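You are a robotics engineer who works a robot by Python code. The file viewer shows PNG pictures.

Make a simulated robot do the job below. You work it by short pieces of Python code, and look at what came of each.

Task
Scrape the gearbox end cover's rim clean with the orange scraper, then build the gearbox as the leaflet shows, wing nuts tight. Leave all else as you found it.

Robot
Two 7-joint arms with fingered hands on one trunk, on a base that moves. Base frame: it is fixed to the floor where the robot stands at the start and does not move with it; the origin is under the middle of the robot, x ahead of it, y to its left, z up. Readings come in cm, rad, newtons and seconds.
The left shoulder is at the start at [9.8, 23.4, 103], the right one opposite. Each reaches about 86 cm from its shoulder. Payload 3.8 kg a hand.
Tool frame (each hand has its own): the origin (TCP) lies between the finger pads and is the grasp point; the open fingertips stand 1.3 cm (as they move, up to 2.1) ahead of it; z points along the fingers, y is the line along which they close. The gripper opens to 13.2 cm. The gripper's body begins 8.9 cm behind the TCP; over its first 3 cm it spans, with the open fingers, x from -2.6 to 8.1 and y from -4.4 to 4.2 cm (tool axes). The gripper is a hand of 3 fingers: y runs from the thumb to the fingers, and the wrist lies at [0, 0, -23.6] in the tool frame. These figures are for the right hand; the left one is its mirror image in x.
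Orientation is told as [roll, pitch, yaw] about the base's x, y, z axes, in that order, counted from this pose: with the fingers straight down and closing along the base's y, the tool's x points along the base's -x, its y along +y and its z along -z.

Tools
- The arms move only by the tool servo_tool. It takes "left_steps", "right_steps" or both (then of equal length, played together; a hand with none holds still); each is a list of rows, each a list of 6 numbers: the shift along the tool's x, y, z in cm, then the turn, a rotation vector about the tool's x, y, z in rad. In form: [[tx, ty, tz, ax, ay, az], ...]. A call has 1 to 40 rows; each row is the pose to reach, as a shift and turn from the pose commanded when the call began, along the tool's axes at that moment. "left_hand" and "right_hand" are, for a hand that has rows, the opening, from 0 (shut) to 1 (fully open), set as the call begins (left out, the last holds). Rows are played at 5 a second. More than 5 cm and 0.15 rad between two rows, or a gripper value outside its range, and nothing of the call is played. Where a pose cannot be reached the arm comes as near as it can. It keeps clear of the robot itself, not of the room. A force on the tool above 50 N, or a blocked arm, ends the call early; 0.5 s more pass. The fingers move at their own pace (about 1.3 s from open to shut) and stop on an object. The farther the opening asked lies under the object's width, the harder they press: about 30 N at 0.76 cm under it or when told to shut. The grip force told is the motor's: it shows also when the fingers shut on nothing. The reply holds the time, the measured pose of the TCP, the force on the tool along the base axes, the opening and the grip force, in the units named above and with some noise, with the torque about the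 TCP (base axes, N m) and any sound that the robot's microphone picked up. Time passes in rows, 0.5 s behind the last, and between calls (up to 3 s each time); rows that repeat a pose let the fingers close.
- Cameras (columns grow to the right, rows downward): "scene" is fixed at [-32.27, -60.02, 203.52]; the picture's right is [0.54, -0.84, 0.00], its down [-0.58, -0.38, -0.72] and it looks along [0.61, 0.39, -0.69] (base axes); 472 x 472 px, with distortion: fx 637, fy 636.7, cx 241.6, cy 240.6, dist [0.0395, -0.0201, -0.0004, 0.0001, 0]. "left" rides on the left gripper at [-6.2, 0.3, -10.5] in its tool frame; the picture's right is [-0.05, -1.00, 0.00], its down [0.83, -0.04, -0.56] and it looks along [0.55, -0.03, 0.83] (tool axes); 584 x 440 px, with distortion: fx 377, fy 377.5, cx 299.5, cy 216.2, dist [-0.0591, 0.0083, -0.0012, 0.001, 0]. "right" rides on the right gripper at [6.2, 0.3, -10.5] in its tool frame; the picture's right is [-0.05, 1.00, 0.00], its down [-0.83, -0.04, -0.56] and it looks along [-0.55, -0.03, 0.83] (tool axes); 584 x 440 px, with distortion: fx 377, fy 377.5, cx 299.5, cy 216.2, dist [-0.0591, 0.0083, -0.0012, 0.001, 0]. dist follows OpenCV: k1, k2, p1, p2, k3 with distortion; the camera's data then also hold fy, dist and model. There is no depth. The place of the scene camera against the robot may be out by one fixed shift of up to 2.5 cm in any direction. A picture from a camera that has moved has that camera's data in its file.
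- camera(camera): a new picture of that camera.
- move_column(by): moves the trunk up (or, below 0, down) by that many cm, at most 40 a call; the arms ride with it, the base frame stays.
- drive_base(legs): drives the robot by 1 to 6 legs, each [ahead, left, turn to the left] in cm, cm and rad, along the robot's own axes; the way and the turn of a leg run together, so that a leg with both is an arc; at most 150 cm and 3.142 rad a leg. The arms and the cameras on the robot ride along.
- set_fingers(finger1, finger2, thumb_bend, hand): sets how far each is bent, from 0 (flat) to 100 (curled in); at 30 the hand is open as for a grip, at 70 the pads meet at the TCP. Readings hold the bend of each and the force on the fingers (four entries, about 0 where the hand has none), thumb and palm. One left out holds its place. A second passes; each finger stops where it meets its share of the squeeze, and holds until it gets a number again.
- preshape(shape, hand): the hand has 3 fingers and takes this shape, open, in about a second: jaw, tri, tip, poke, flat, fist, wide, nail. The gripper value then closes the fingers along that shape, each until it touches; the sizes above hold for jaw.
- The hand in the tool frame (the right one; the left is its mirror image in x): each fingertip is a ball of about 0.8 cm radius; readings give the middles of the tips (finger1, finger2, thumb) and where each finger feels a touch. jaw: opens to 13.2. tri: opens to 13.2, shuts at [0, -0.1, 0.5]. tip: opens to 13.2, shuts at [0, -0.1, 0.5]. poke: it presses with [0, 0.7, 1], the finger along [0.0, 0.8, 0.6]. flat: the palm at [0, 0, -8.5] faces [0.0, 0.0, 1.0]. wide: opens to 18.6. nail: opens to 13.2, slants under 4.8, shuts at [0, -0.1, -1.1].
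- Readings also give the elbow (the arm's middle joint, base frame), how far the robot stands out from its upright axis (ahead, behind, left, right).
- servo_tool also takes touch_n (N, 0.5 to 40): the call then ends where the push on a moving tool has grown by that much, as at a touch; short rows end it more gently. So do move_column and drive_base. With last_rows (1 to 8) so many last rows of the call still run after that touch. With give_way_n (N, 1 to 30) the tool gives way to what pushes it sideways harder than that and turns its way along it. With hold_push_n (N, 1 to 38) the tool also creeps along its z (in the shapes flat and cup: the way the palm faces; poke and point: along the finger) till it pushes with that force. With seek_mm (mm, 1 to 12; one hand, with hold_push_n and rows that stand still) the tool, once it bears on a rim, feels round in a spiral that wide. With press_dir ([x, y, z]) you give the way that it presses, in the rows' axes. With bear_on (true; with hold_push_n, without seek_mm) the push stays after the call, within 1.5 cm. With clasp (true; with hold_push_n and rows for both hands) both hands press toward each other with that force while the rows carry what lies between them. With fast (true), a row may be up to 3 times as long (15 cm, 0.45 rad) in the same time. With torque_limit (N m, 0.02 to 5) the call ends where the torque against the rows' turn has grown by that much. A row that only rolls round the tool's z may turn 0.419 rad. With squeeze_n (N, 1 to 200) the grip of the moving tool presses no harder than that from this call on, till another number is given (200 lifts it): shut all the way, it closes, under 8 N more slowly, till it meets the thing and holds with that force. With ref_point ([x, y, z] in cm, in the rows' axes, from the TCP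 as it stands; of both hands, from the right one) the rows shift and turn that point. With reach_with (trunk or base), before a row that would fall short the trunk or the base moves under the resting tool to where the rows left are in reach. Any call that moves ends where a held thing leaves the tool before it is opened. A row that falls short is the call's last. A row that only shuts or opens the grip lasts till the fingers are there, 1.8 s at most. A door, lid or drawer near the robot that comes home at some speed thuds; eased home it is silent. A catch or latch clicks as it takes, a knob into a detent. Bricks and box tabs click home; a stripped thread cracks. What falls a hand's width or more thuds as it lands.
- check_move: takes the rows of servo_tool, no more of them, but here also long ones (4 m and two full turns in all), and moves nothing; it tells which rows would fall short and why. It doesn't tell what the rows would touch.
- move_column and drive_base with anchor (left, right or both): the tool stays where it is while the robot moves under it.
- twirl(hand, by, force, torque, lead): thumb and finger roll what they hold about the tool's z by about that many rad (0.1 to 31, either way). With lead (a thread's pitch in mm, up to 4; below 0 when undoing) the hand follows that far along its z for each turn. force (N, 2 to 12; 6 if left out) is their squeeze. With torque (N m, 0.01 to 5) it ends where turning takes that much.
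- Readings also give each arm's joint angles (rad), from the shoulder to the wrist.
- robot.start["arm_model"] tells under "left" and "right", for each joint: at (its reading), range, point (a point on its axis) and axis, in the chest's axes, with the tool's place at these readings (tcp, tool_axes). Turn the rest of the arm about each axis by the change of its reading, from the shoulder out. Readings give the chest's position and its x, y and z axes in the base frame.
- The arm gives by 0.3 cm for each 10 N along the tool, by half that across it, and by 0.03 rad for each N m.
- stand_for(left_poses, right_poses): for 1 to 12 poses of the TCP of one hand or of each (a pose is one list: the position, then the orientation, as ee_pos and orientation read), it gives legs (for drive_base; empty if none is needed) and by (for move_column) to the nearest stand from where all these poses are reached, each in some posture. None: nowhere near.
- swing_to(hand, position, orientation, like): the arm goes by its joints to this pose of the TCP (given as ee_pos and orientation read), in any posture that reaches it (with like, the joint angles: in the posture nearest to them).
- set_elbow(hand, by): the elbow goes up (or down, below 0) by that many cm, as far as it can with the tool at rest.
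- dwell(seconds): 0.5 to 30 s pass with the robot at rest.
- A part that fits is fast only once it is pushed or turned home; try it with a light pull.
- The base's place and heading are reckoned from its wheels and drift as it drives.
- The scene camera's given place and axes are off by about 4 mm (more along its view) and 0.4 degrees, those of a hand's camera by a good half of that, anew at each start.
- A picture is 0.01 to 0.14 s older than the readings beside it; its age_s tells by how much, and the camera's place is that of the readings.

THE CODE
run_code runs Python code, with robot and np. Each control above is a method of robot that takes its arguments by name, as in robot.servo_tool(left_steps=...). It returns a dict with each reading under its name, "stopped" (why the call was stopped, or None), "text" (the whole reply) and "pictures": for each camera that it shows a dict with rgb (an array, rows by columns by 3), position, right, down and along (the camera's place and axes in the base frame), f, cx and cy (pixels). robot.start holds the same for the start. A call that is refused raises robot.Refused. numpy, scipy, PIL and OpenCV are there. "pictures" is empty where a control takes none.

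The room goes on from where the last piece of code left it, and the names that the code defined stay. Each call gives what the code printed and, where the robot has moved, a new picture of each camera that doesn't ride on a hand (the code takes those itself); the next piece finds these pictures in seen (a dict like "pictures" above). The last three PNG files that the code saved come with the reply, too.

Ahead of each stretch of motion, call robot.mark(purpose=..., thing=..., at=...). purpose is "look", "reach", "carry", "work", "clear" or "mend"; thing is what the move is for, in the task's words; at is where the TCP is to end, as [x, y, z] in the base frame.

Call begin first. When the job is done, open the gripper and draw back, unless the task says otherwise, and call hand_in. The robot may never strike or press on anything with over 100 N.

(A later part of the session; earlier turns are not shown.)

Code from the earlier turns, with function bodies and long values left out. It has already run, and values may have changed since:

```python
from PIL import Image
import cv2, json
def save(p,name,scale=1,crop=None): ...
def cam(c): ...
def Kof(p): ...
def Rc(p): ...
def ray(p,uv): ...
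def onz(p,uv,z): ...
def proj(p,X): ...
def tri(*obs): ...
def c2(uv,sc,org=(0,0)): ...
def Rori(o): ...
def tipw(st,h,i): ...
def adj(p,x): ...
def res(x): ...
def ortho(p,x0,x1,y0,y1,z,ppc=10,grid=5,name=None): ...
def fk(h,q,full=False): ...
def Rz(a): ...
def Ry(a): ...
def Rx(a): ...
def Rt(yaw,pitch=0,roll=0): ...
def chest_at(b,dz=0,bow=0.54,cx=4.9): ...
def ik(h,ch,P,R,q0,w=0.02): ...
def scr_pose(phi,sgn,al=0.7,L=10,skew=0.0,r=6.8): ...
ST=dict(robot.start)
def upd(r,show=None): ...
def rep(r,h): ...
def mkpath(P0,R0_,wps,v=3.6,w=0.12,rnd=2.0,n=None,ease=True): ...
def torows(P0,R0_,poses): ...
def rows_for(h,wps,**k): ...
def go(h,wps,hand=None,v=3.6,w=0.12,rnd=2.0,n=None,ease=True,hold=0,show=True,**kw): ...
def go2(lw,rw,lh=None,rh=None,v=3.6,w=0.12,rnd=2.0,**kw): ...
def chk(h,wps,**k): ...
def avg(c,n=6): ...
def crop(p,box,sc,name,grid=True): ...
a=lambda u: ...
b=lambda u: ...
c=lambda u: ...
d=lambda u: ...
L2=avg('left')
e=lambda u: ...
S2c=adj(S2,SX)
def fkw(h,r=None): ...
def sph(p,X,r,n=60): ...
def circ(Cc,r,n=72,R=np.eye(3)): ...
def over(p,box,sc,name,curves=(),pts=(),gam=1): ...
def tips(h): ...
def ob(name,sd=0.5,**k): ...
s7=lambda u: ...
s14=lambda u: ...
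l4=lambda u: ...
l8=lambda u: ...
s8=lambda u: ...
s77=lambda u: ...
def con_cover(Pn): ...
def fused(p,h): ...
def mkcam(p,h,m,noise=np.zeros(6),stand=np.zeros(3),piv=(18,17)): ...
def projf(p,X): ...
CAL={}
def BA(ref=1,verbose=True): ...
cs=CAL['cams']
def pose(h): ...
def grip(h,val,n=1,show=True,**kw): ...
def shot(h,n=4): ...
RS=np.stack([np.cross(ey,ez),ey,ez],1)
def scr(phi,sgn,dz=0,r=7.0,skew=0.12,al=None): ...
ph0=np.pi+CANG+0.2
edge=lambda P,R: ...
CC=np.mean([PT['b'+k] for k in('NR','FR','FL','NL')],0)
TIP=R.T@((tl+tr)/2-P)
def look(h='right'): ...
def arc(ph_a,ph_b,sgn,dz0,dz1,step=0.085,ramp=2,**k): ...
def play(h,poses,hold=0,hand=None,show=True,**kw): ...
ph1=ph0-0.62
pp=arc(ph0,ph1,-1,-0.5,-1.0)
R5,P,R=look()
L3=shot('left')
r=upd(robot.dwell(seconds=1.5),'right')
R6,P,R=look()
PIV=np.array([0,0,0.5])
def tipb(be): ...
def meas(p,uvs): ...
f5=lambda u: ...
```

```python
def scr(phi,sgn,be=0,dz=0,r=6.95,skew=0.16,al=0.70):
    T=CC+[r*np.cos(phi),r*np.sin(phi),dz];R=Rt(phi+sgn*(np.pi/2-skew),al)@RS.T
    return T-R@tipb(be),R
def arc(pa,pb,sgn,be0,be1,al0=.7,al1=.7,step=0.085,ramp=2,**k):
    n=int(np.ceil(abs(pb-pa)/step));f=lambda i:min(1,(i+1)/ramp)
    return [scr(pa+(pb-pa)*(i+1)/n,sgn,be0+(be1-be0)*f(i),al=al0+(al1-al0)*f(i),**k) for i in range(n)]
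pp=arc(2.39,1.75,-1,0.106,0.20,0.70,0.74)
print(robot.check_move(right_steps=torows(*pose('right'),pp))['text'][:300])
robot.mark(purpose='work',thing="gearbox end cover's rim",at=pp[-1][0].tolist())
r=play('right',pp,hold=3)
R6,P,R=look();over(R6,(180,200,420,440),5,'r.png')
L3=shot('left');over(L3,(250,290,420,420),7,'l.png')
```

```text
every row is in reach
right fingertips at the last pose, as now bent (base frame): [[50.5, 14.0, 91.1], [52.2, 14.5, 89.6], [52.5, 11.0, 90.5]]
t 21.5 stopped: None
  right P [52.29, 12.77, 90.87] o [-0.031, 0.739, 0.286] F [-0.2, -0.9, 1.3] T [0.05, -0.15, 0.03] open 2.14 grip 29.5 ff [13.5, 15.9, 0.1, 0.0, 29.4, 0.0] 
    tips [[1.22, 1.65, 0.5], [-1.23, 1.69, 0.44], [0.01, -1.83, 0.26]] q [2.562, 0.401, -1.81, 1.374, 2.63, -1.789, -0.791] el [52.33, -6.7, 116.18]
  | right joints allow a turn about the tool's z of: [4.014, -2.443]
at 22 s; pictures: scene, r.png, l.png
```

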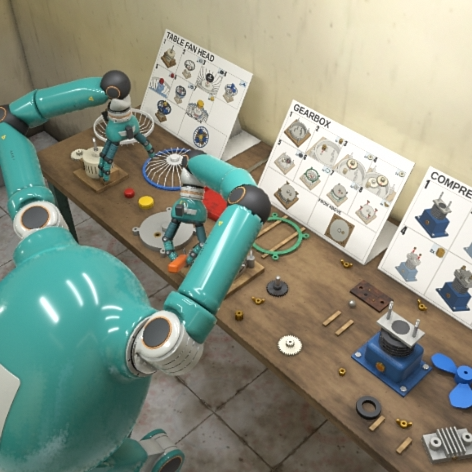

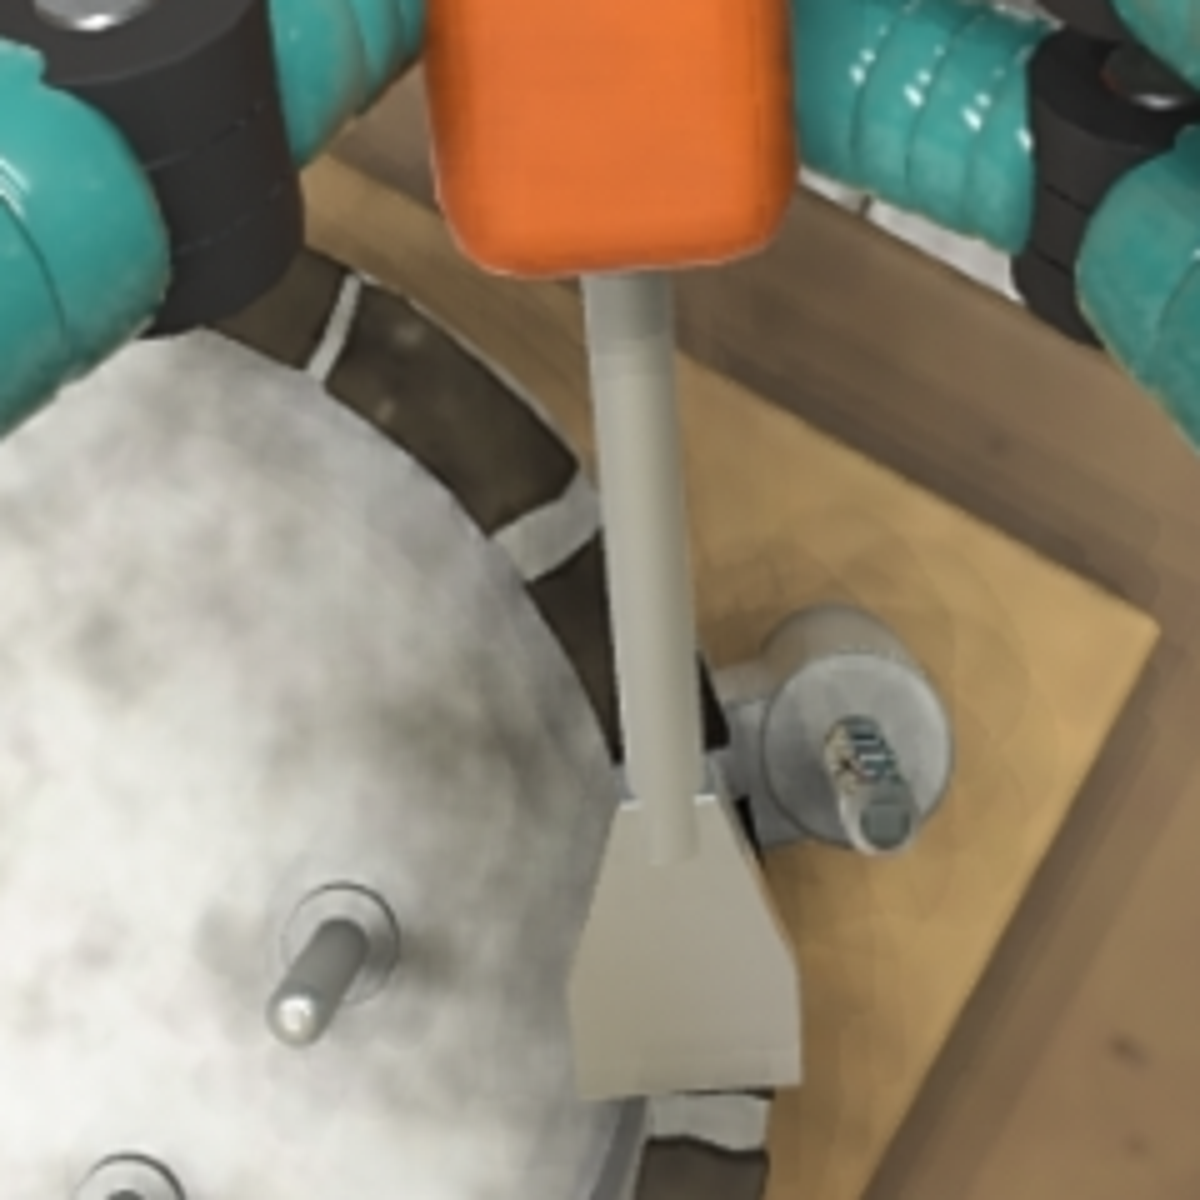

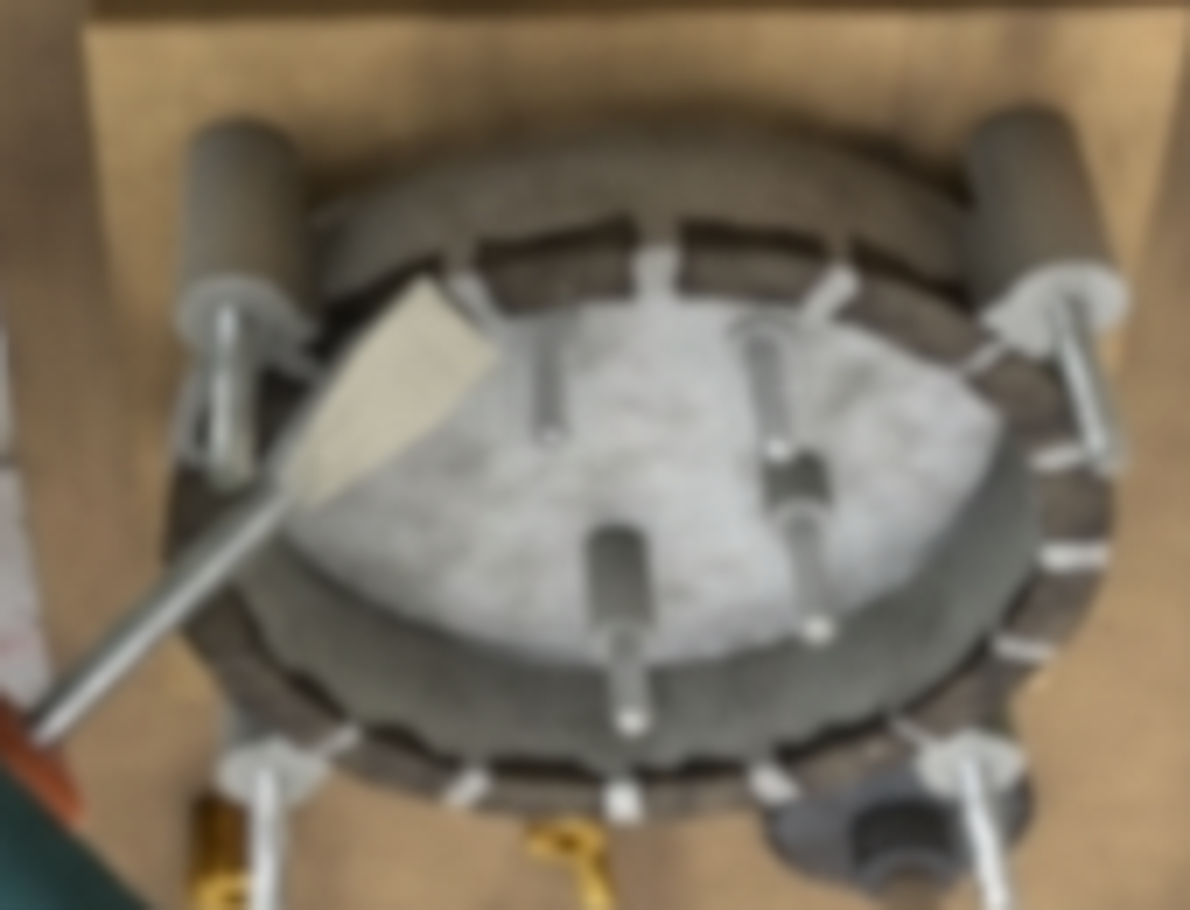

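```python
f5=lambda u:c2(u,5,(180,200))
BE=meas(R6,[f5((578,1100)),f5((801,1084))])
def chest(): return np.array(ST['chest position']),np.array(ST['chest axes']).T
q=np.array(ST['right_joint angles'])
for ph,al in ((1.5,.9),(1.25,1.05),(1.0,1.2),(.75,1.33),(.5,1.35),(.25,1.35),(0,1.35),(-.5,1.35),(-1,1.35),(-1.5,1.35),(-2,1.35),(-2.5,1.35)):
    P,R=scr(ph,-1,BE,al=al);q,er,el=ik('right',chest(),P,R,q);print(ph,al,q,round(er,2),el.round(),'wrist',(P-23.6*R[:,2]).round(),'tcp',P.round())
print(tri((S2c,c2((347,58),8,(250,92))),(cs['R1'],e((1400,1100)))) if 0 else '')
print('leaflet foot',onz(CAL['cams']['S'],c2((38,806),8,(250,92)),80),onz(CAL['cams']['S'],c2((914,1385),8,(250,92)),80))
print('leaflet pt',tri((CAL['cams']['R1'],e((701,758))),(CAL['cams']['S'],c2((716,1107),8,(250,92))),(CAL['cams']['R0'],d((415,975)))))
```

```text
tip tool [-10.775   0.229  -1.715] len 11.002984023782325 beta 0.20864190788870102 r [np.float64(5.9), np.float64(7.88)] phi 1.7317262945569396 edge [0.106 2.023 0.036]
1.5 0.9 [ 2.373  0.34  -1.631  1.089  2.66  -1.97  -0.546] 0.0 [ 54.  -6. 110.] wrist [ 73.  17. 107.] tcp [55. 15. 92.]
1.25 1.05 [ 2.325  0.321 -1.675  0.892  2.842 -1.987 -0.44 ] 0.44 [ 54.  -6. 109.] wrist [ 78.  13. 105.] tcp [58. 17. 93.]
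1.0 1.2 [ 2.177  0.344 -1.474  0.759  2.842 -1.987 -0.23 ] 0.56 [ 55.  -8. 104.] wrist [ 81.   8. 103.] tcp [61. 17. 94.]
0.75 1.33 [ 1.976  0.355 -1.027  0.707  2.612 -1.965  0.017] 0.0 [ 55. -10.  99.] wrist [ 82.   2. 100.] tcp [64. 16. 95.]
0.5 1.35 [ 1.841  0.507 -0.893  0.972  2.549 -1.705  0.173] 0.0 [ 53. -16.  96.] wrist [ 80.  -3. 100.] tcp [66. 15. 95.]
0.25 1.35 [ 1.719  0.651 -0.812  1.233  2.484 -1.431  0.31 ] 0.0 [ 51. -21.  94.] wrist [ 76.  -7. 100.] tcp [67. 14. 95.]
0 1.35 [ 1.606  0.787 -0.752  1.48   2.4   -1.153  0.455] 0.0 [ 48. -26.  93.] wrist [ 72. -10. 100.] tcp [68. 13. 95.]
-0.5 1.35 [ 1.426  1.044 -0.702  1.94   1.997 -0.596  0.971] 0.0 [ 41. -33.  93.] wrist [ 62. -13. 100.] tcp [70.  9. 95.]
-1 1.35 [ 1.19   1.    -0.49   2.333  0.774 -0.765  2.141] 0.0 [ 37. -33.  88.] wrist [ 51. -10. 100.] tcp [69.  5. 95.]
-1.5 1.35 [ 0.883 -0.381 -0.083  2.493 -0.095 -1.501  1.263] 2.0 [33.  5. 74.] wrist [ 44.  -3. 100.] tcp [66.  3. 95.]
-2 1.35 [ 0.713 -0.381 -0.608  2.493 -0.97  -1.425  1.688] 0.14 [28.  6. 73.] wrist [ 41.   7. 100.] tcp [63.  1. 95.]
-2.5 1.35 [ 0.952 -0.321 -0.793  2.193 -1.536 -1.843  2.068] 0.0 [34.  5. 74.] wrist [ 43.  18. 100.] tcp [59.  2. 95.]

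leaflet foot [94.749 17.555 80.   ] [ 84.396 -23.39   80.   ]
leaflet pt (array([ 88.976, -13.305,  84.206]), [0.04, 0.03, 0.03])
at 22 s; pictures: none, as the robot has not moved
```

```python
TIP=PIV+(TIP-PIV)*11.0/np.linalg.norm(TIP-PIV)
yw=0.25;dd=np.array([np.cos(yw),np.sin(yw),0])
def piv_pose(rr,z,be,al):
    T=CC+rr*dd;T[2]=z;R=Rt(yw,al)@RS.T;return T-R@tipb(be),R
P,R=pose('right')
Pa,Ra=piv_pose(5.6,86.0,BE,.74);Pb,Rb=piv_pose(6.1,83.9,BE,.74)
w1=[(P+[0,0,1.5],R),(Pa,Ra),(Pb,Rb)]
pp1=mkpath(P,R,w1,v=2.0,rnd=0.6)
BT=-0.62
pp2=[piv_pose(6.42,83.9,BE+(BT-BE)*s,.74+(.5-.74)*s) for s in np.linspace(0,1,11)]
pp=pp1+pp2
for p_,r_ in pp1: print((p_+r_@tipb(BE)).round(1),end=' ')
print(pp2[0][0],pp2[-1][0])
print(robot.check_move(right_steps=torows(P,R,pp))['text'][:300])
robot.mark(purpose='mend',thing='orange scraper',at=pp[-1][0].tolist())
r=play('right',pp,touch_n=12)
R6,P,R=look();over(R6,(150,60,450,360),4,'r.png',[np.array([P+R@(tipb(BT)+s*RS[:,1]) for s in(-1,1)]),circ(CC,6.5)])
L3=shot('left');over(L3,(250,290,440,440),6,'l.png',[np.array([P+R@(tipb(BT)+s*RS[:,1]) for s in(-1,1)])])
```

```text
[60.9 15.6 85.5] [61.4 15.1 86.2] [62.9 13.9 86.2] [64.4 12.6 86.1] [65.9 11.3 86.1] [67.3 10.3 85.7] [67.7 10.2 84.6] [67.9 10.2 83.9] [59.302  8.259 89.913] [63.818  9.257 94.274]
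every row is in reach
right fingertips at the last pose, as now bent (base frame): [[62.1, 10.7, 94.2], [64.2, 11.1, 93.2], [64.0, 7.5, 93.9]]
t 28.9 stopped: None
  right P [63.72, 9.29, 94.17] o [-0.014, 0.519, 0.194] F [-3.6, 0.0, 0.0] T [-0.02, 0.29, -0.02] open 2.1 grip 30.1 ff [16.9, 12.3, 0.0, 0.0, 28.6, 0.1] 
    tips [[1.18, 1.62, 0.38], [-1.12, 1.85, 0.63], [-0.05, -1.98, 0.38]] q [2.571, 0.419, -1.831, 1.004, 2.487, -1.894, -0.972] el [52.17, -7.16, 116.77]
  | right joints allow a turn about the tool's z of: [4.189, -2.094]
at 29 s; pictures: scene, r.png, l.png
```

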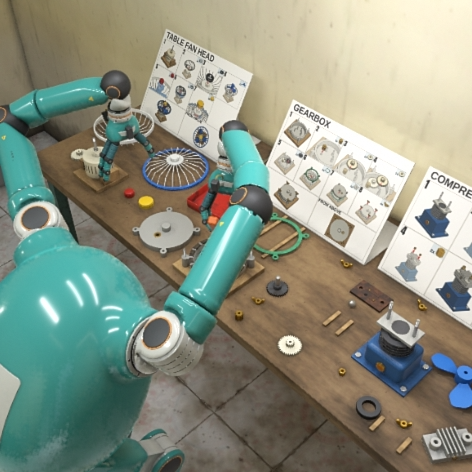

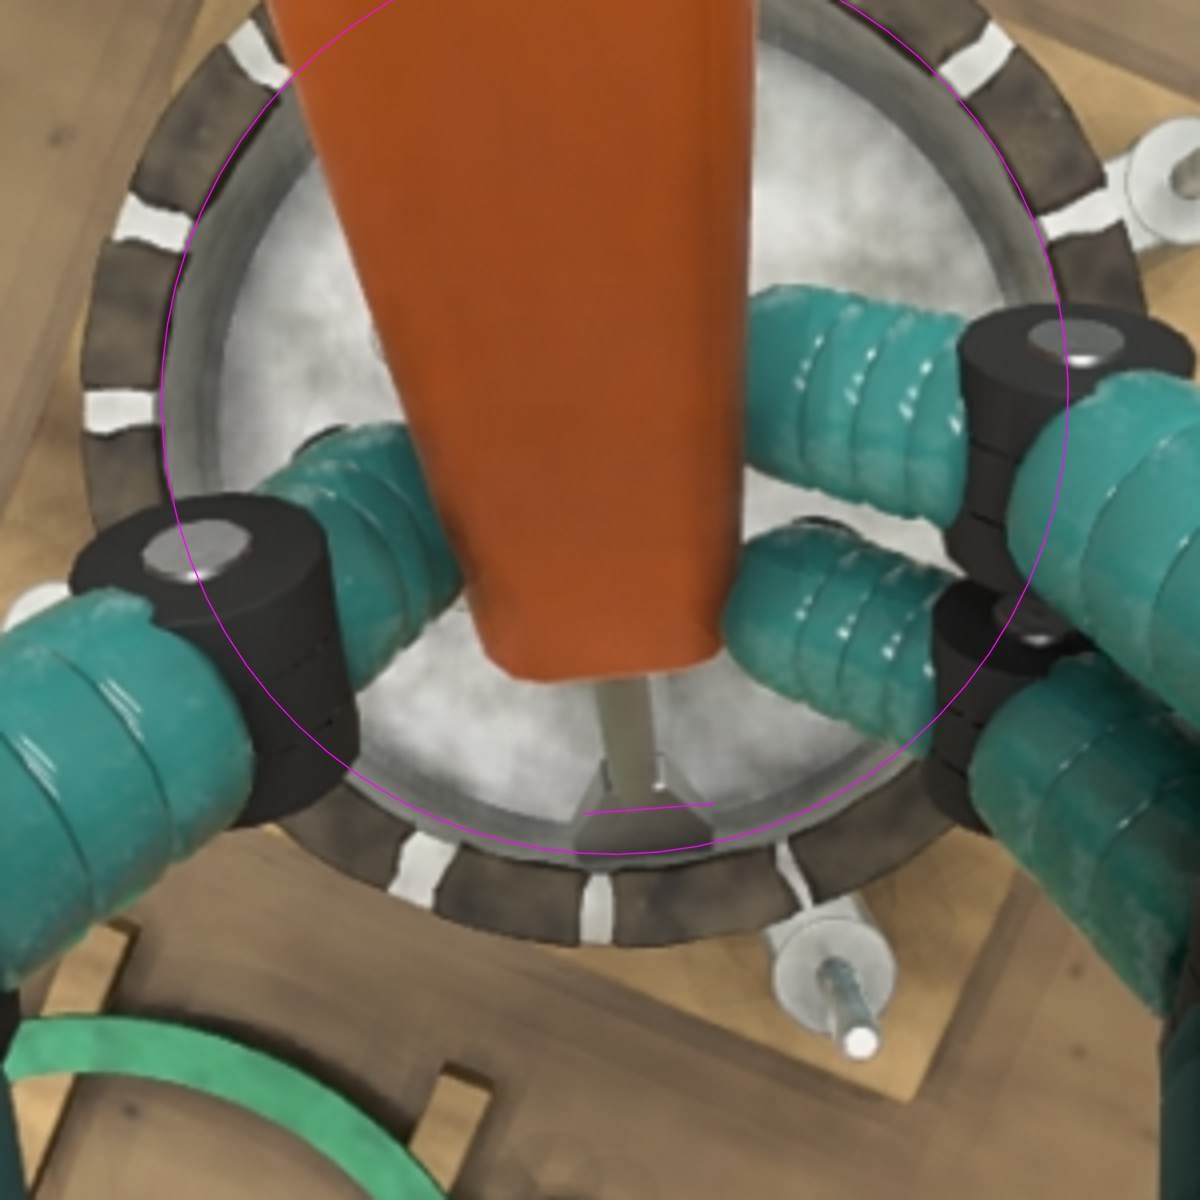

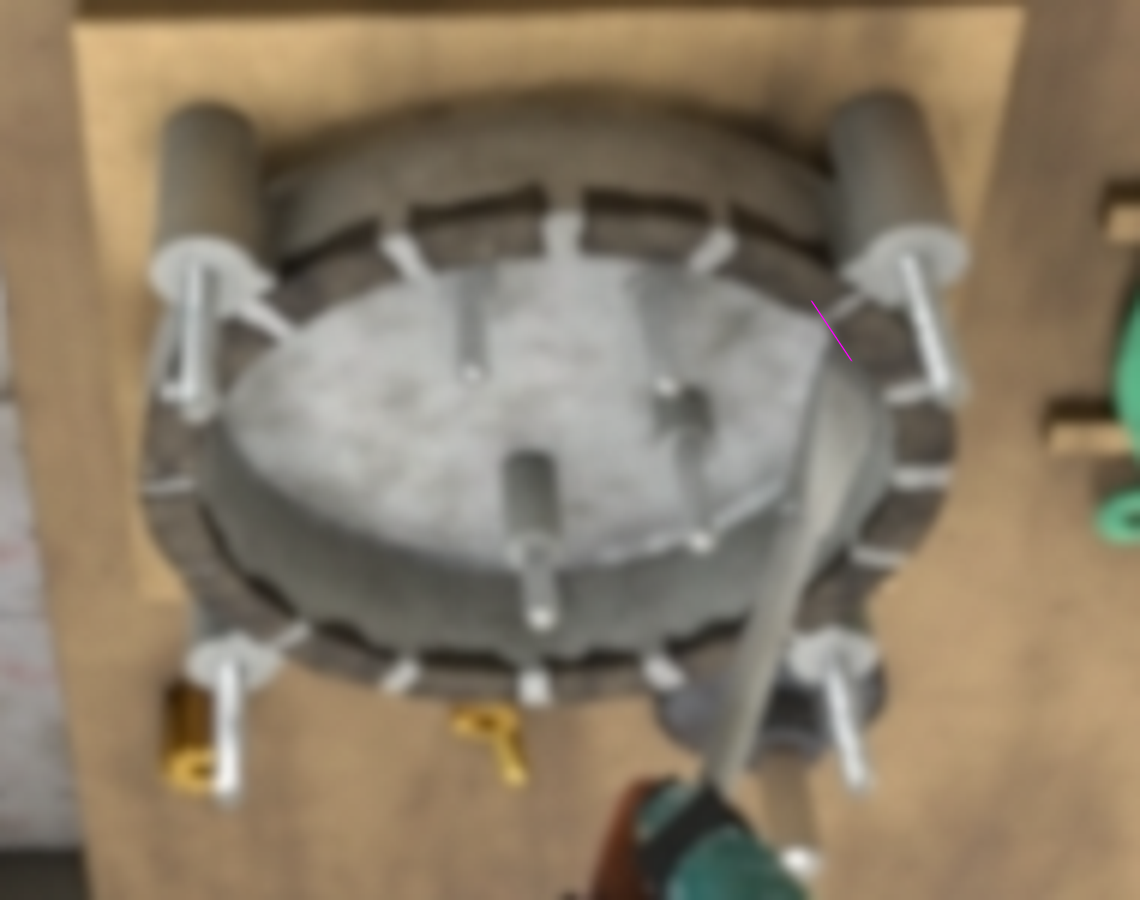

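```python
BE=-0.58;P,R=pose('right')
PHS=1.85
Pe,Re=scr(PHS,-1,BE,dz=0.9,al=.56,skew=.1)
wps=[(P+[-.5,-.1,2.6],R),(Pe+[0,0,1.2],Re),(Pe,Re)]
robot.mark(purpose='mend',thing='orange scraper',at=Pe.tolist())
r=go('right',wps,v=2.5,rnd=0.7)
R7,P,R=look();over(R7,(220,160,400,340),6,'r.png',[np.array([P+R@(tipb(BE)+s*RS[:,1]) for s in(-1,1)]),circ(CC,6.5),circ(CC,7.6)])
L3=shot('left');over(L3,(270,300,370,400),10,'l.png',[np.array([P+R@(tipb(BE)+s*RS[:,1]) for s in(-1,1)]),circ(CC,6.5),circ(CC,7.6)])
```

```text
t 30.7 stopped: None
  right P [56.08, 13.85, 96.01] o [-0.02, 0.546, 0.331] F [-0.2, 0.3, -1.4] T [0.02, 0.0, -0.02] open 2.1 grip 29.4 ff [14.2, 14.1, 0.1, 0.0, 28.3, 0.0] 
    tips [[1.11, 1.69, 0.34], [-1.19, 1.76, 0.48], [-0.05, -1.98, 0.38]] q [2.665, 0.412, -1.756, 1.267, 2.562, -1.826, -0.853] el [50.53, -5.71, 119.58]
  | right joints allow a turn about the tool's z of: [4.014, -2.269]
at 31 s; pictures: scene, r.png, l.png
```

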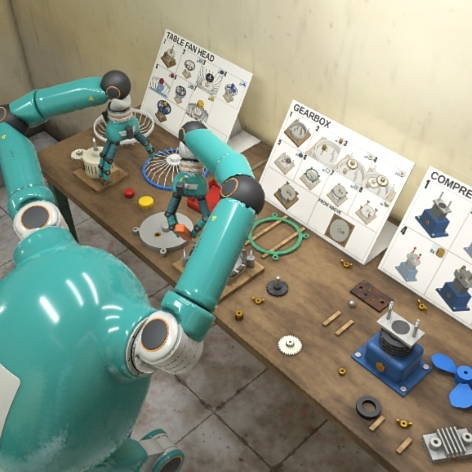

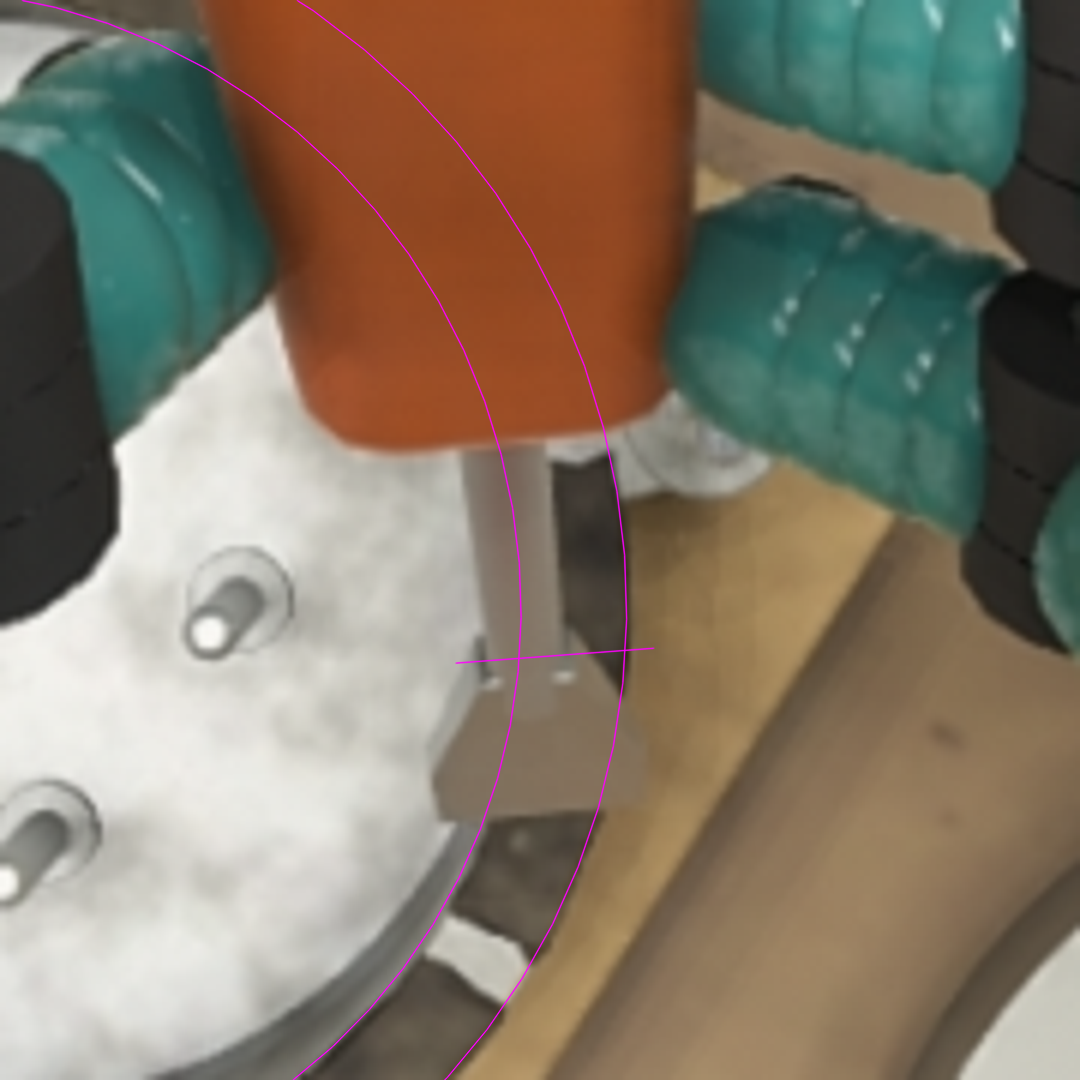

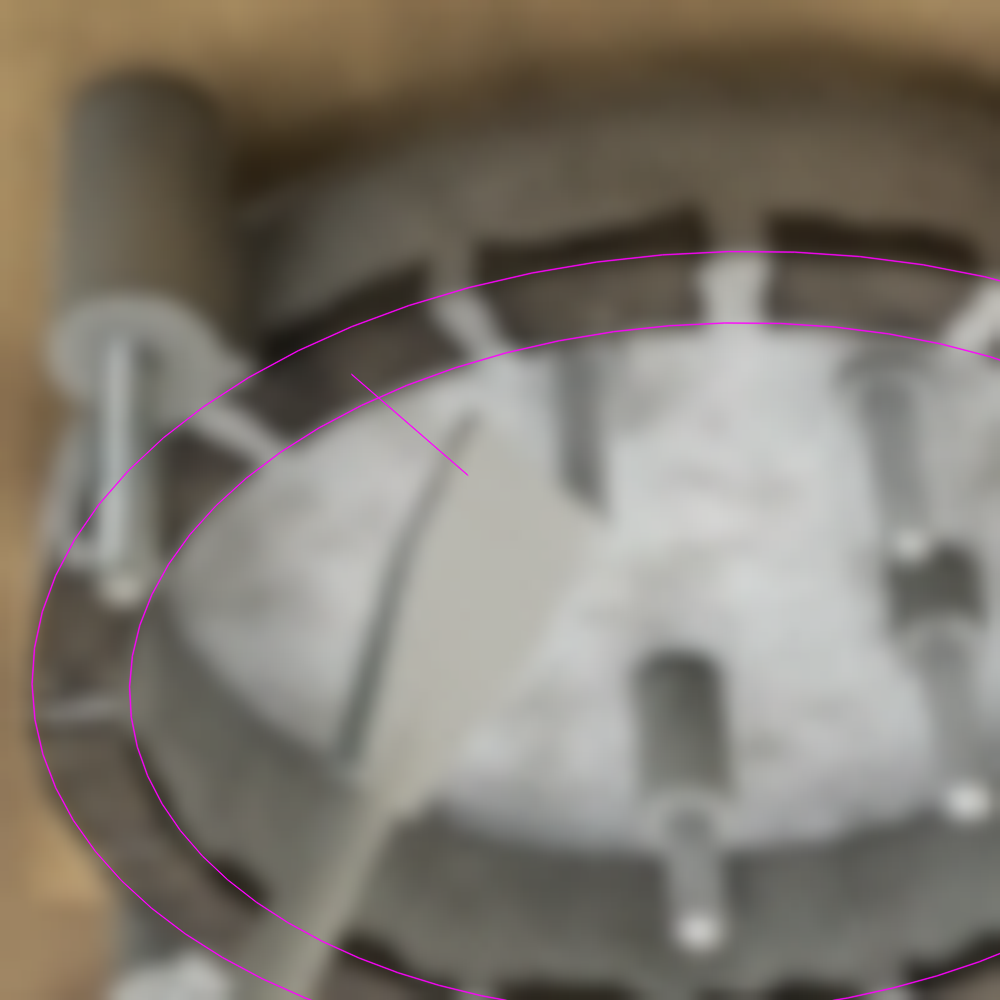

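```python
r6=lambda u:c2(u,6,(220,160));l10=lambda u:c2(u,10,(270,300))
X1=tri((R7,r6((440,820))),(L3,l10((607,520))));X2=tri((R7,r6((643,802))),(L3,l10((478,415))));print(X1,X2)
P,R=R7['toolc'];t=R.T@((X1[0]+X2[0])/2-P);print(t,np.linalg.norm(t-PIV),R.T@(X2[0]-X1[0]))
def tip_from(p,uv,L=11.0):
    P,R=p['toolc'];o,d_=ray(p,uv);o=R.T@(o-P)-PIV;d_=R.T@d_;bq=o@d_;s=-bq+np.sqrt(bq*bq-(o@o-L*L));t=o+s*d_
    return t+PIV,np.arctan2(TIP[2]-PIV[2],-TIP[0])-np.arctan2(t[2],-t[0])
print(tip_from(R7,r6((541.5,811))),tipb(-.43))
```

```text
(array([61.999, 14.731, 86.684]), [0.08, 0.08]) (array([61.186, 16.572, 86.64 ]), [0.02, 0.02])
[-9.818  0.035  5.016] 10.807247191476852 [0.124 2.007 0.083]
(array([-9.946,  0.068,  5.198]), np.float64(-0.435406667751578)) [-9.969  0.255  5.143]
at 31 s; pictures: none, as the robot has not moved
```

```python
TP=np.array([-9.84,0.05,5.04])
def setscr(TP_,ey_):
    global TP,RS2
    TP=np.array(TP_);ey=np.array(ey_)/np.linalg.norm(ey_);ex=-(TP-PIV);ex-=ey*(ex@ey);ex/=np.linalg.norm(ex);RS2=np.stack([ex,ey,np.cross(ex,ey)],1)
setscr(TP,[0.05,1,0.03])
def sp(phi,sgn,dz=0,r=6.95,skew=0.08,al=1.16):
    T=CC+[r*np.cos(phi),r*np.sin(phi),dz];R=Rt(phi+sgn*(np.pi/2-skew),al)@RS2.T
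    return T-R@TP,R
def stroke(pa,pb,sgn,N,step=0.08,pre=2,**k):
    P,R=pose('right');n=int(np.ceil(abs(pb-pa)/step));z0=sp(pa,sgn,**k)[0][2]
    pp=[sp(pa,sgn,**k)]*pre+[sp(pa+(pb-pa)*(i+1)/n,sgn,**k) for i in range(n)]
    pp=[(p_+[0,0,P[2]-z0],r_) for p_,r_ in pp]
    robot.mark(purpose='work',thing="gearbox end cover's rim",at=pp[-1][0].tolist())
    return play('right',pp,hold_push_n=N,press_dir=(R.T@[0,0,-1.]).tolist())
P,R=pose('right');Pe,Re=sp(1.78,-1,0.4);Pf,_=sp(1.78,-1,-0.35)
pp=mkpath(P,R,[(Pe,Re)],v=1.0,ease=False)+[(Pe+(Pf-Pe)*s,Re) for s in(1/3,2/3,1)]
print(robot.check_move(right_steps=torows(P,R,pp+[sp(p_,-1) for p_ in np.arange(1.7,0.7,-.1)]))['text'][:300])
robot.mark(purpose='work',thing="gearbox end cover's rim",at=Pf.tolist())
r=play('right',pp,touch_n=2.5)
P,R=pose('right');print(P+R@TP)
```

```text
every row is in reach
right fingertips at the last pose, as now bent (base frame): [[64.2, 18.6, 95.6], [65.4, 17.4, 93.9], [62.4, 15.3, 94.8]]
t 32.4 stopped: stopped in row 5 (right hand): the force on the tool changed by as much as was asked; the commanded pose now lies on the row's line, as far along as the tool got
  right P [56.54, 14.71, 95.0] o [-0.014, 0.726, 0.223] F [-0.9, 0.0, -0.1] T [0.04, -0.07, 0.01] open 2.11 grip 30.2 ff [13.4, 15.5, 0.1, 0.0, 28.8, 0.0] 
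    tips [[1.11, 1.69, 0.34], [-1.19, 1.76, 0.48], [-0.05, -1.98, 0.38]] q [2.576, 0.309, -1.791, 1.052, 2.665, -1.963, -0.822] el [51.94, -3.74, 115.91]
  | right joints allow a turn about the tool's z of: [3.84, -2.269]
  | stopped in row 5 (right hand): the force on the tool changed by as much as was asked; the commanded pose now lies on the row's line, as far along as the tool got
[60.508 15.601 84.728]
at 32 s; pictures: scene
```

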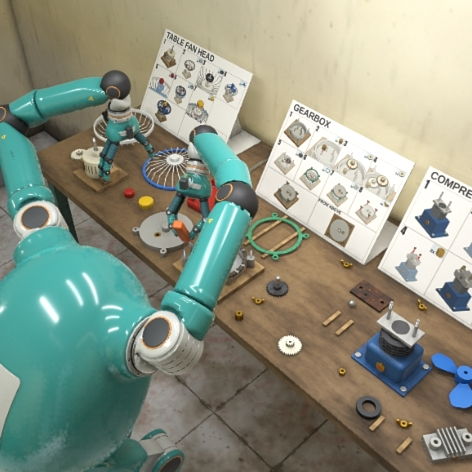

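```python
r=stroke(1.78,1.0,-1,6.0)
def views(box=(150,100,450,400),sc=4):
    global R7,L3
    R7,P,R=look();over(R7,box,sc,'r.png',[np.array([P+R@(TP+s*RS2[:,1]) for s in(-1,1)])])
    L3=shot('left');over(L3,(250,290,440,440),6,'l.png');print('tip',P+R@TP)
views()
```

```text
t 35.1 stopped: None
  right P [62.31, 16.68, 94.38] o [-0.016, 0.726, -0.559] F [-0.6, 1.5, 3.2] T [-0.03, -0.15, 0.06] open 2.14 grip 30.2 ff [12.4, 16.7, 0.1, 0.0, 28.7, 0.0] 
    tips [[1.19, 1.7, 0.51], [-1.25, 1.68, 0.38], [-0.05, -1.98, 0.38]] q [2.492, 0.489, -1.792, 1.065, 2.817, -1.639, -0.283] el [52.97, -10.21, 114.68]
  | right joints allow a turn about the tool's z of: [3.316, -3.142]
tip [65.733 14.539 84.184]
at 35 s; pictures: scene, r.png, l.png
```

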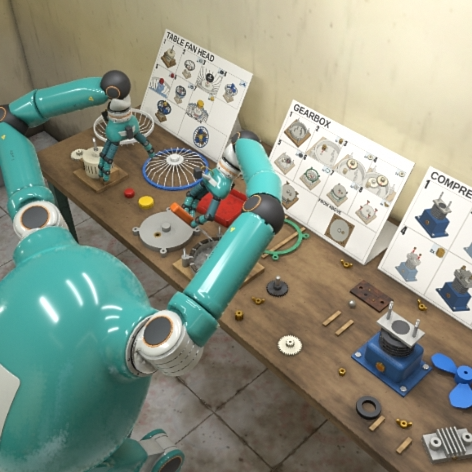

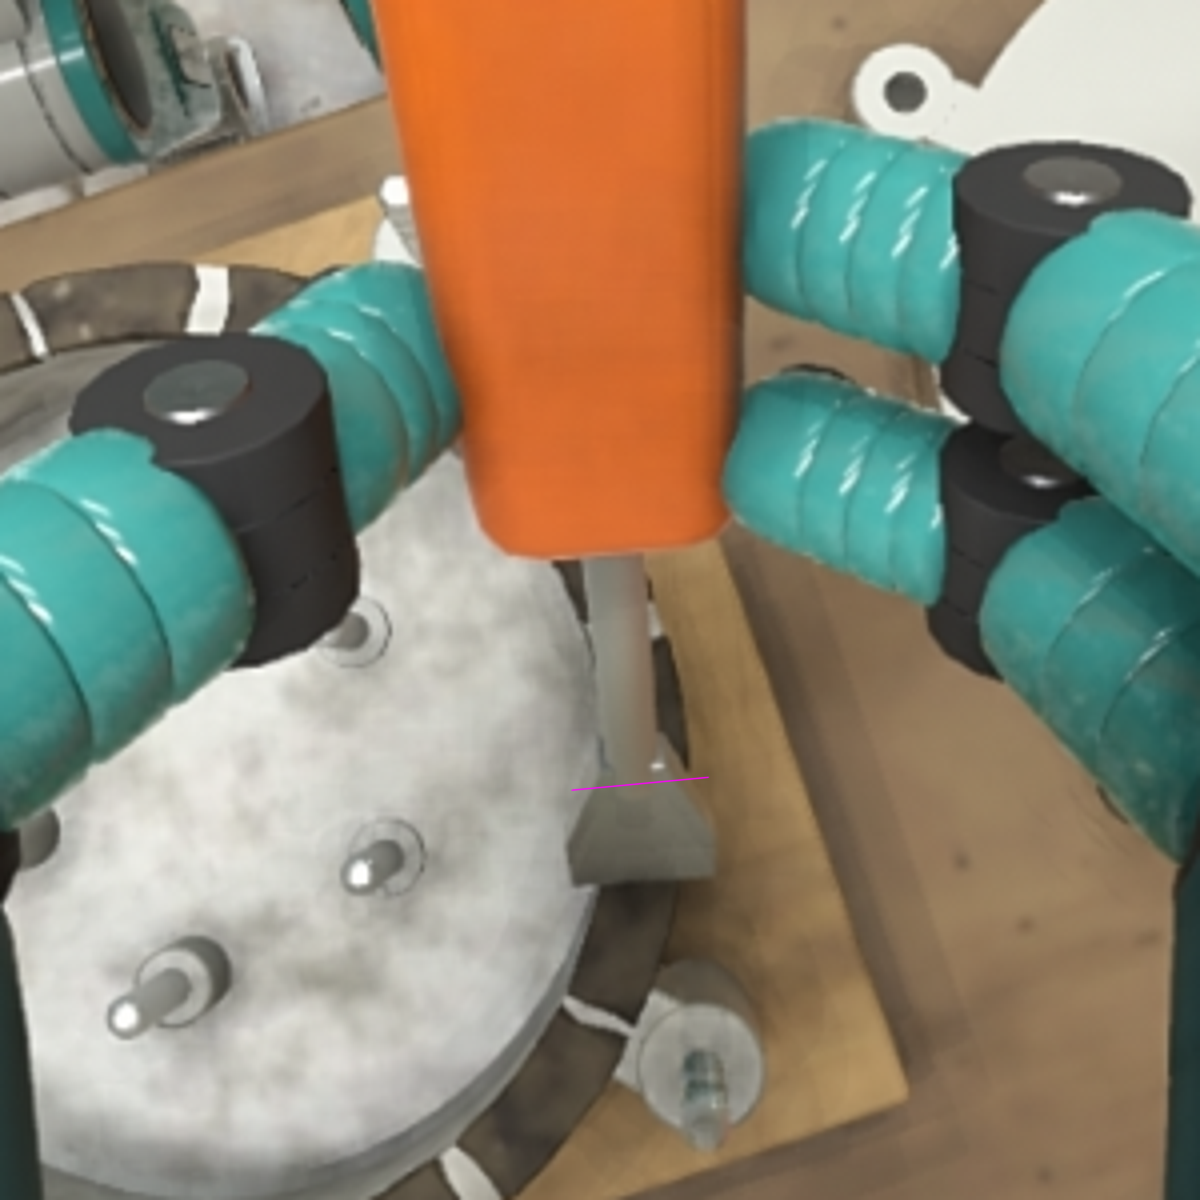

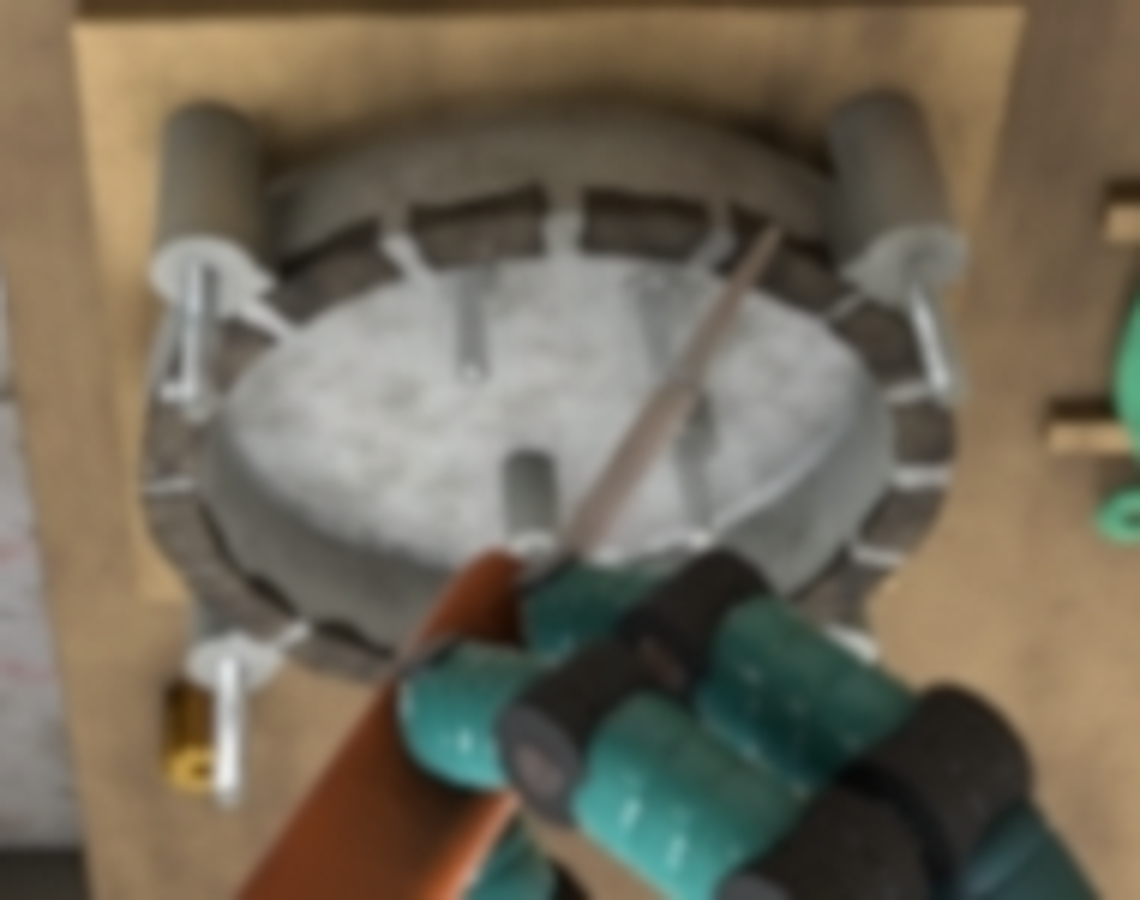

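```python
L3=avg('left',16)
def cr(p,box,sc): 
    im=Image.fromarray(p['rgb']).crop(box);return np.array(im.resize((im.width*sc,im.height*sc),Image.BICUBIC))
box=(268,312,412,362)
A_=cr(L2,box,10);B_=cr(L3,box,10)
Image.fromarray((255*(np.vstack([A_,B_])/255.)**0.7).astype(np.uint8)).save('a.png')
def unroll(p,z,r0=6.0,r1=8.1,pa=np.pi*2,pb=0,ppc=32):
    ph=np.linspace(pa,pb,int(abs(pa-pb)*7*ppc));rr=np.linspace(r1,r0,int((r1-r0)*ppc))
    X=np.stack([CC[0]+np.outer(rr,np.cos(ph)),CC[1]+np.outer(rr,np.sin(ph)),np.full((len(rr),len(ph)),z)],-1)
    uv=projf(p,X).astype(np.float32);return cv2.remap(p['rgb'],uv[...,0],uv[...,1],cv2.INTER_CUBIC)
Image.fromarray((255*(np.vstack([unroll(p,CC[2],pa=3.6,pb=0.4,ppc=60) for p in(CAL['cams']['L0'],CAL['cams']['L2'],CAL['cams']['R4'],R6,R7)])/255.)**0.7).astype(np.uint8)).save('b.png')
print(r['text'][-900:])
```

```text
3.35, 113.67]
right_ee_pos: [62.31, 16.68, 94.38]
right_orientation: [-0.016, 0.726, -0.559]
right_contact_force: [-0.6, 1.5, 3.2]
right_torque: [-0.03, -0.15, 0.06]
right_opening: 2.14
right_finger_force: 30.2
right_shape: jaw
right_bend: [65.0, 65.0, 64.0]
right_finger forces: [12.4, 16.7, 0.1, 0.0, 28.7, 0.0]
right_fingertips: [[1.19, 1.7, 0.51], [-1.25, 1.68, 0.38], [-0.05, -1.98, 0.38]]
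right_touch: [[1.11, 1.25, 0.41], [-1.2, 1.27, 0.39], [-0.02, -1.35, 0.4]]
right_joint angles: [2.492, 0.489, -1.792, 1.065, 2.817, -1.639, -0.283]
right_elbow: [52.97, -10.21, 114.68]
right joints allow a turn about the tool's z of: [3.316, -3.142]
trunk travel left (down, up): [-32.4, 15.8]
robot x, y, heading: [18.19, 17.44, -0.23]
stands out: [64.3, 28.4, 59.1, 29.8]
chest position: [23.21, 16.23, 102.44]
chest axes: [[0.8347, -0.1949, -0.515], [0.2275, 0.9738, 0.0002], [0.5015, -0.1173, 0.8572]]
at 35 s; pictures: a.png, b.png
```

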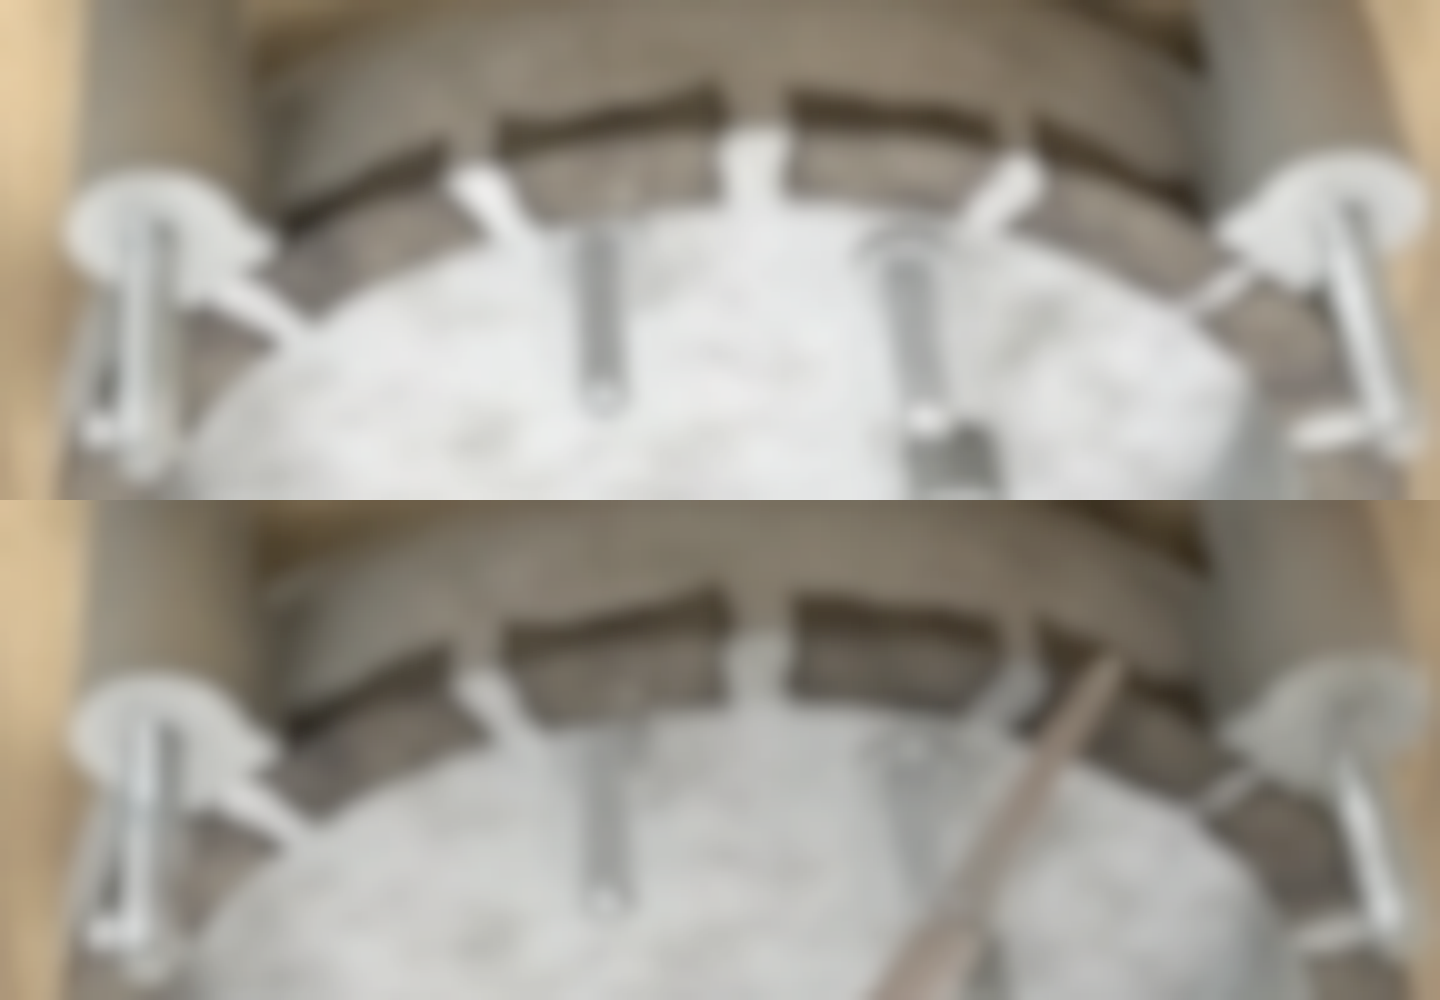

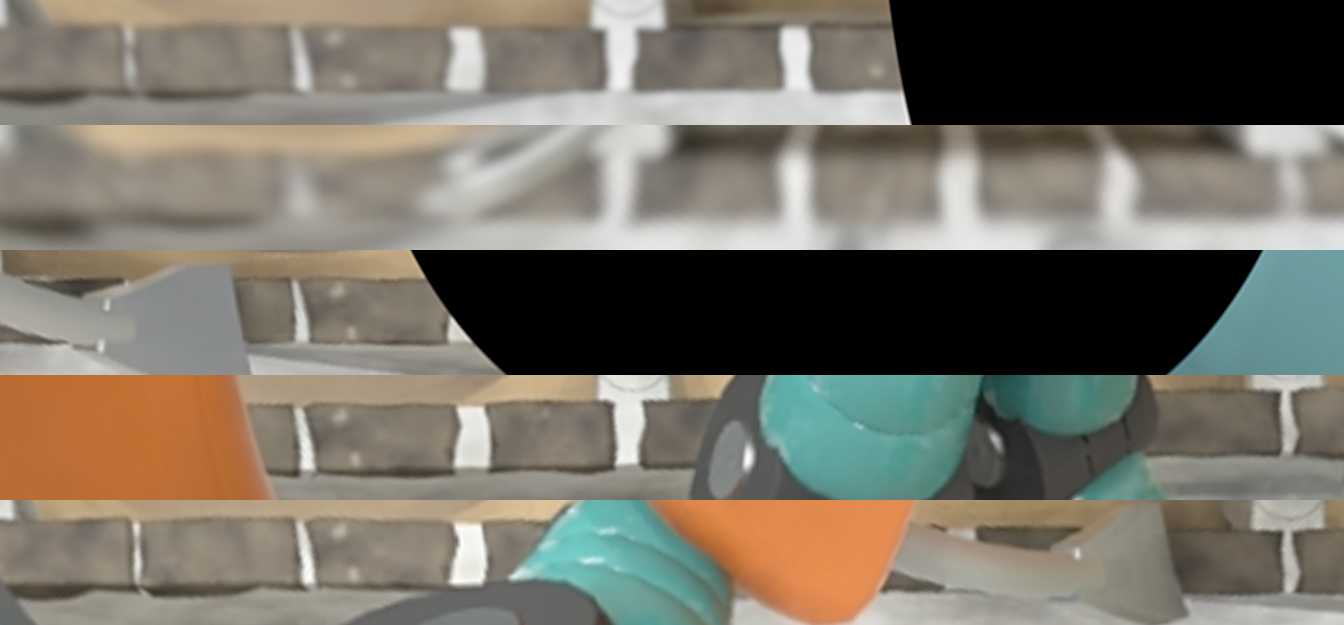

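```python
t,be=tip_from(R7,c2((643,881),4,(150,100)),10.82);print(t,be)
TPl=t.copy();setscr(PIV+Ry(0.06)@(t-PIV),[0.05,1,0.03]);print(TP)
P,R=pose('right');Pe,Re=sp(0.95,-1,0.45,al=1.27)
pp=mkpath(P,R,[(P+[0,0,0.8],R),(Pe,Re)],v=1.0,rnd=0.2,ease=False)
print(robot.check_move(right_steps=torows(P,R,pp+[sp(p_,-1,al=1.27) for p_ in np.arange(.9,-.3,-.1)]))['text'][:300])
robot.mark(purpose='mend',thing="gearbox end cover's rim",at=Pe.tolist())
r=play('right',pp);views()
```

```text
[-10.349   0.049   3.657] -0.29014428617998506
[-10.141   0.049   4.272]
every row is in reach
right fingertips at the last pose, as now bent (base frame): [[71.4, 10.8, 95.9], [71.1, 9.3, 94.1], [67.7, 10.7, 95.1]]
t 36.2 stopped: None
  right P [63.74, 16.02, 95.83] o [-0.038, 0.918, -0.624] F [0.5, 0.5, -0.2] T [-0.03, -0.04, 0.01] open 2.14 grip 30.2 ff [12.9, 15.7, 0.0, 0.1, 28.3, 0.0] 
    tips [[1.17, 1.75, 0.43], [-1.25, 1.68, 0.38], [-0.05, -1.98, 0.38]] q [2.337, 0.45, -1.585, 0.85, 2.787, -1.827, -0.204] el [54.11, -10.1, 109.98]
  | right joints allow a turn about the tool's z of: [3.142, -2.967]
tip [65.97  14.314 85.174]
at 36 s; pictures: scene, r.png, l.png
```

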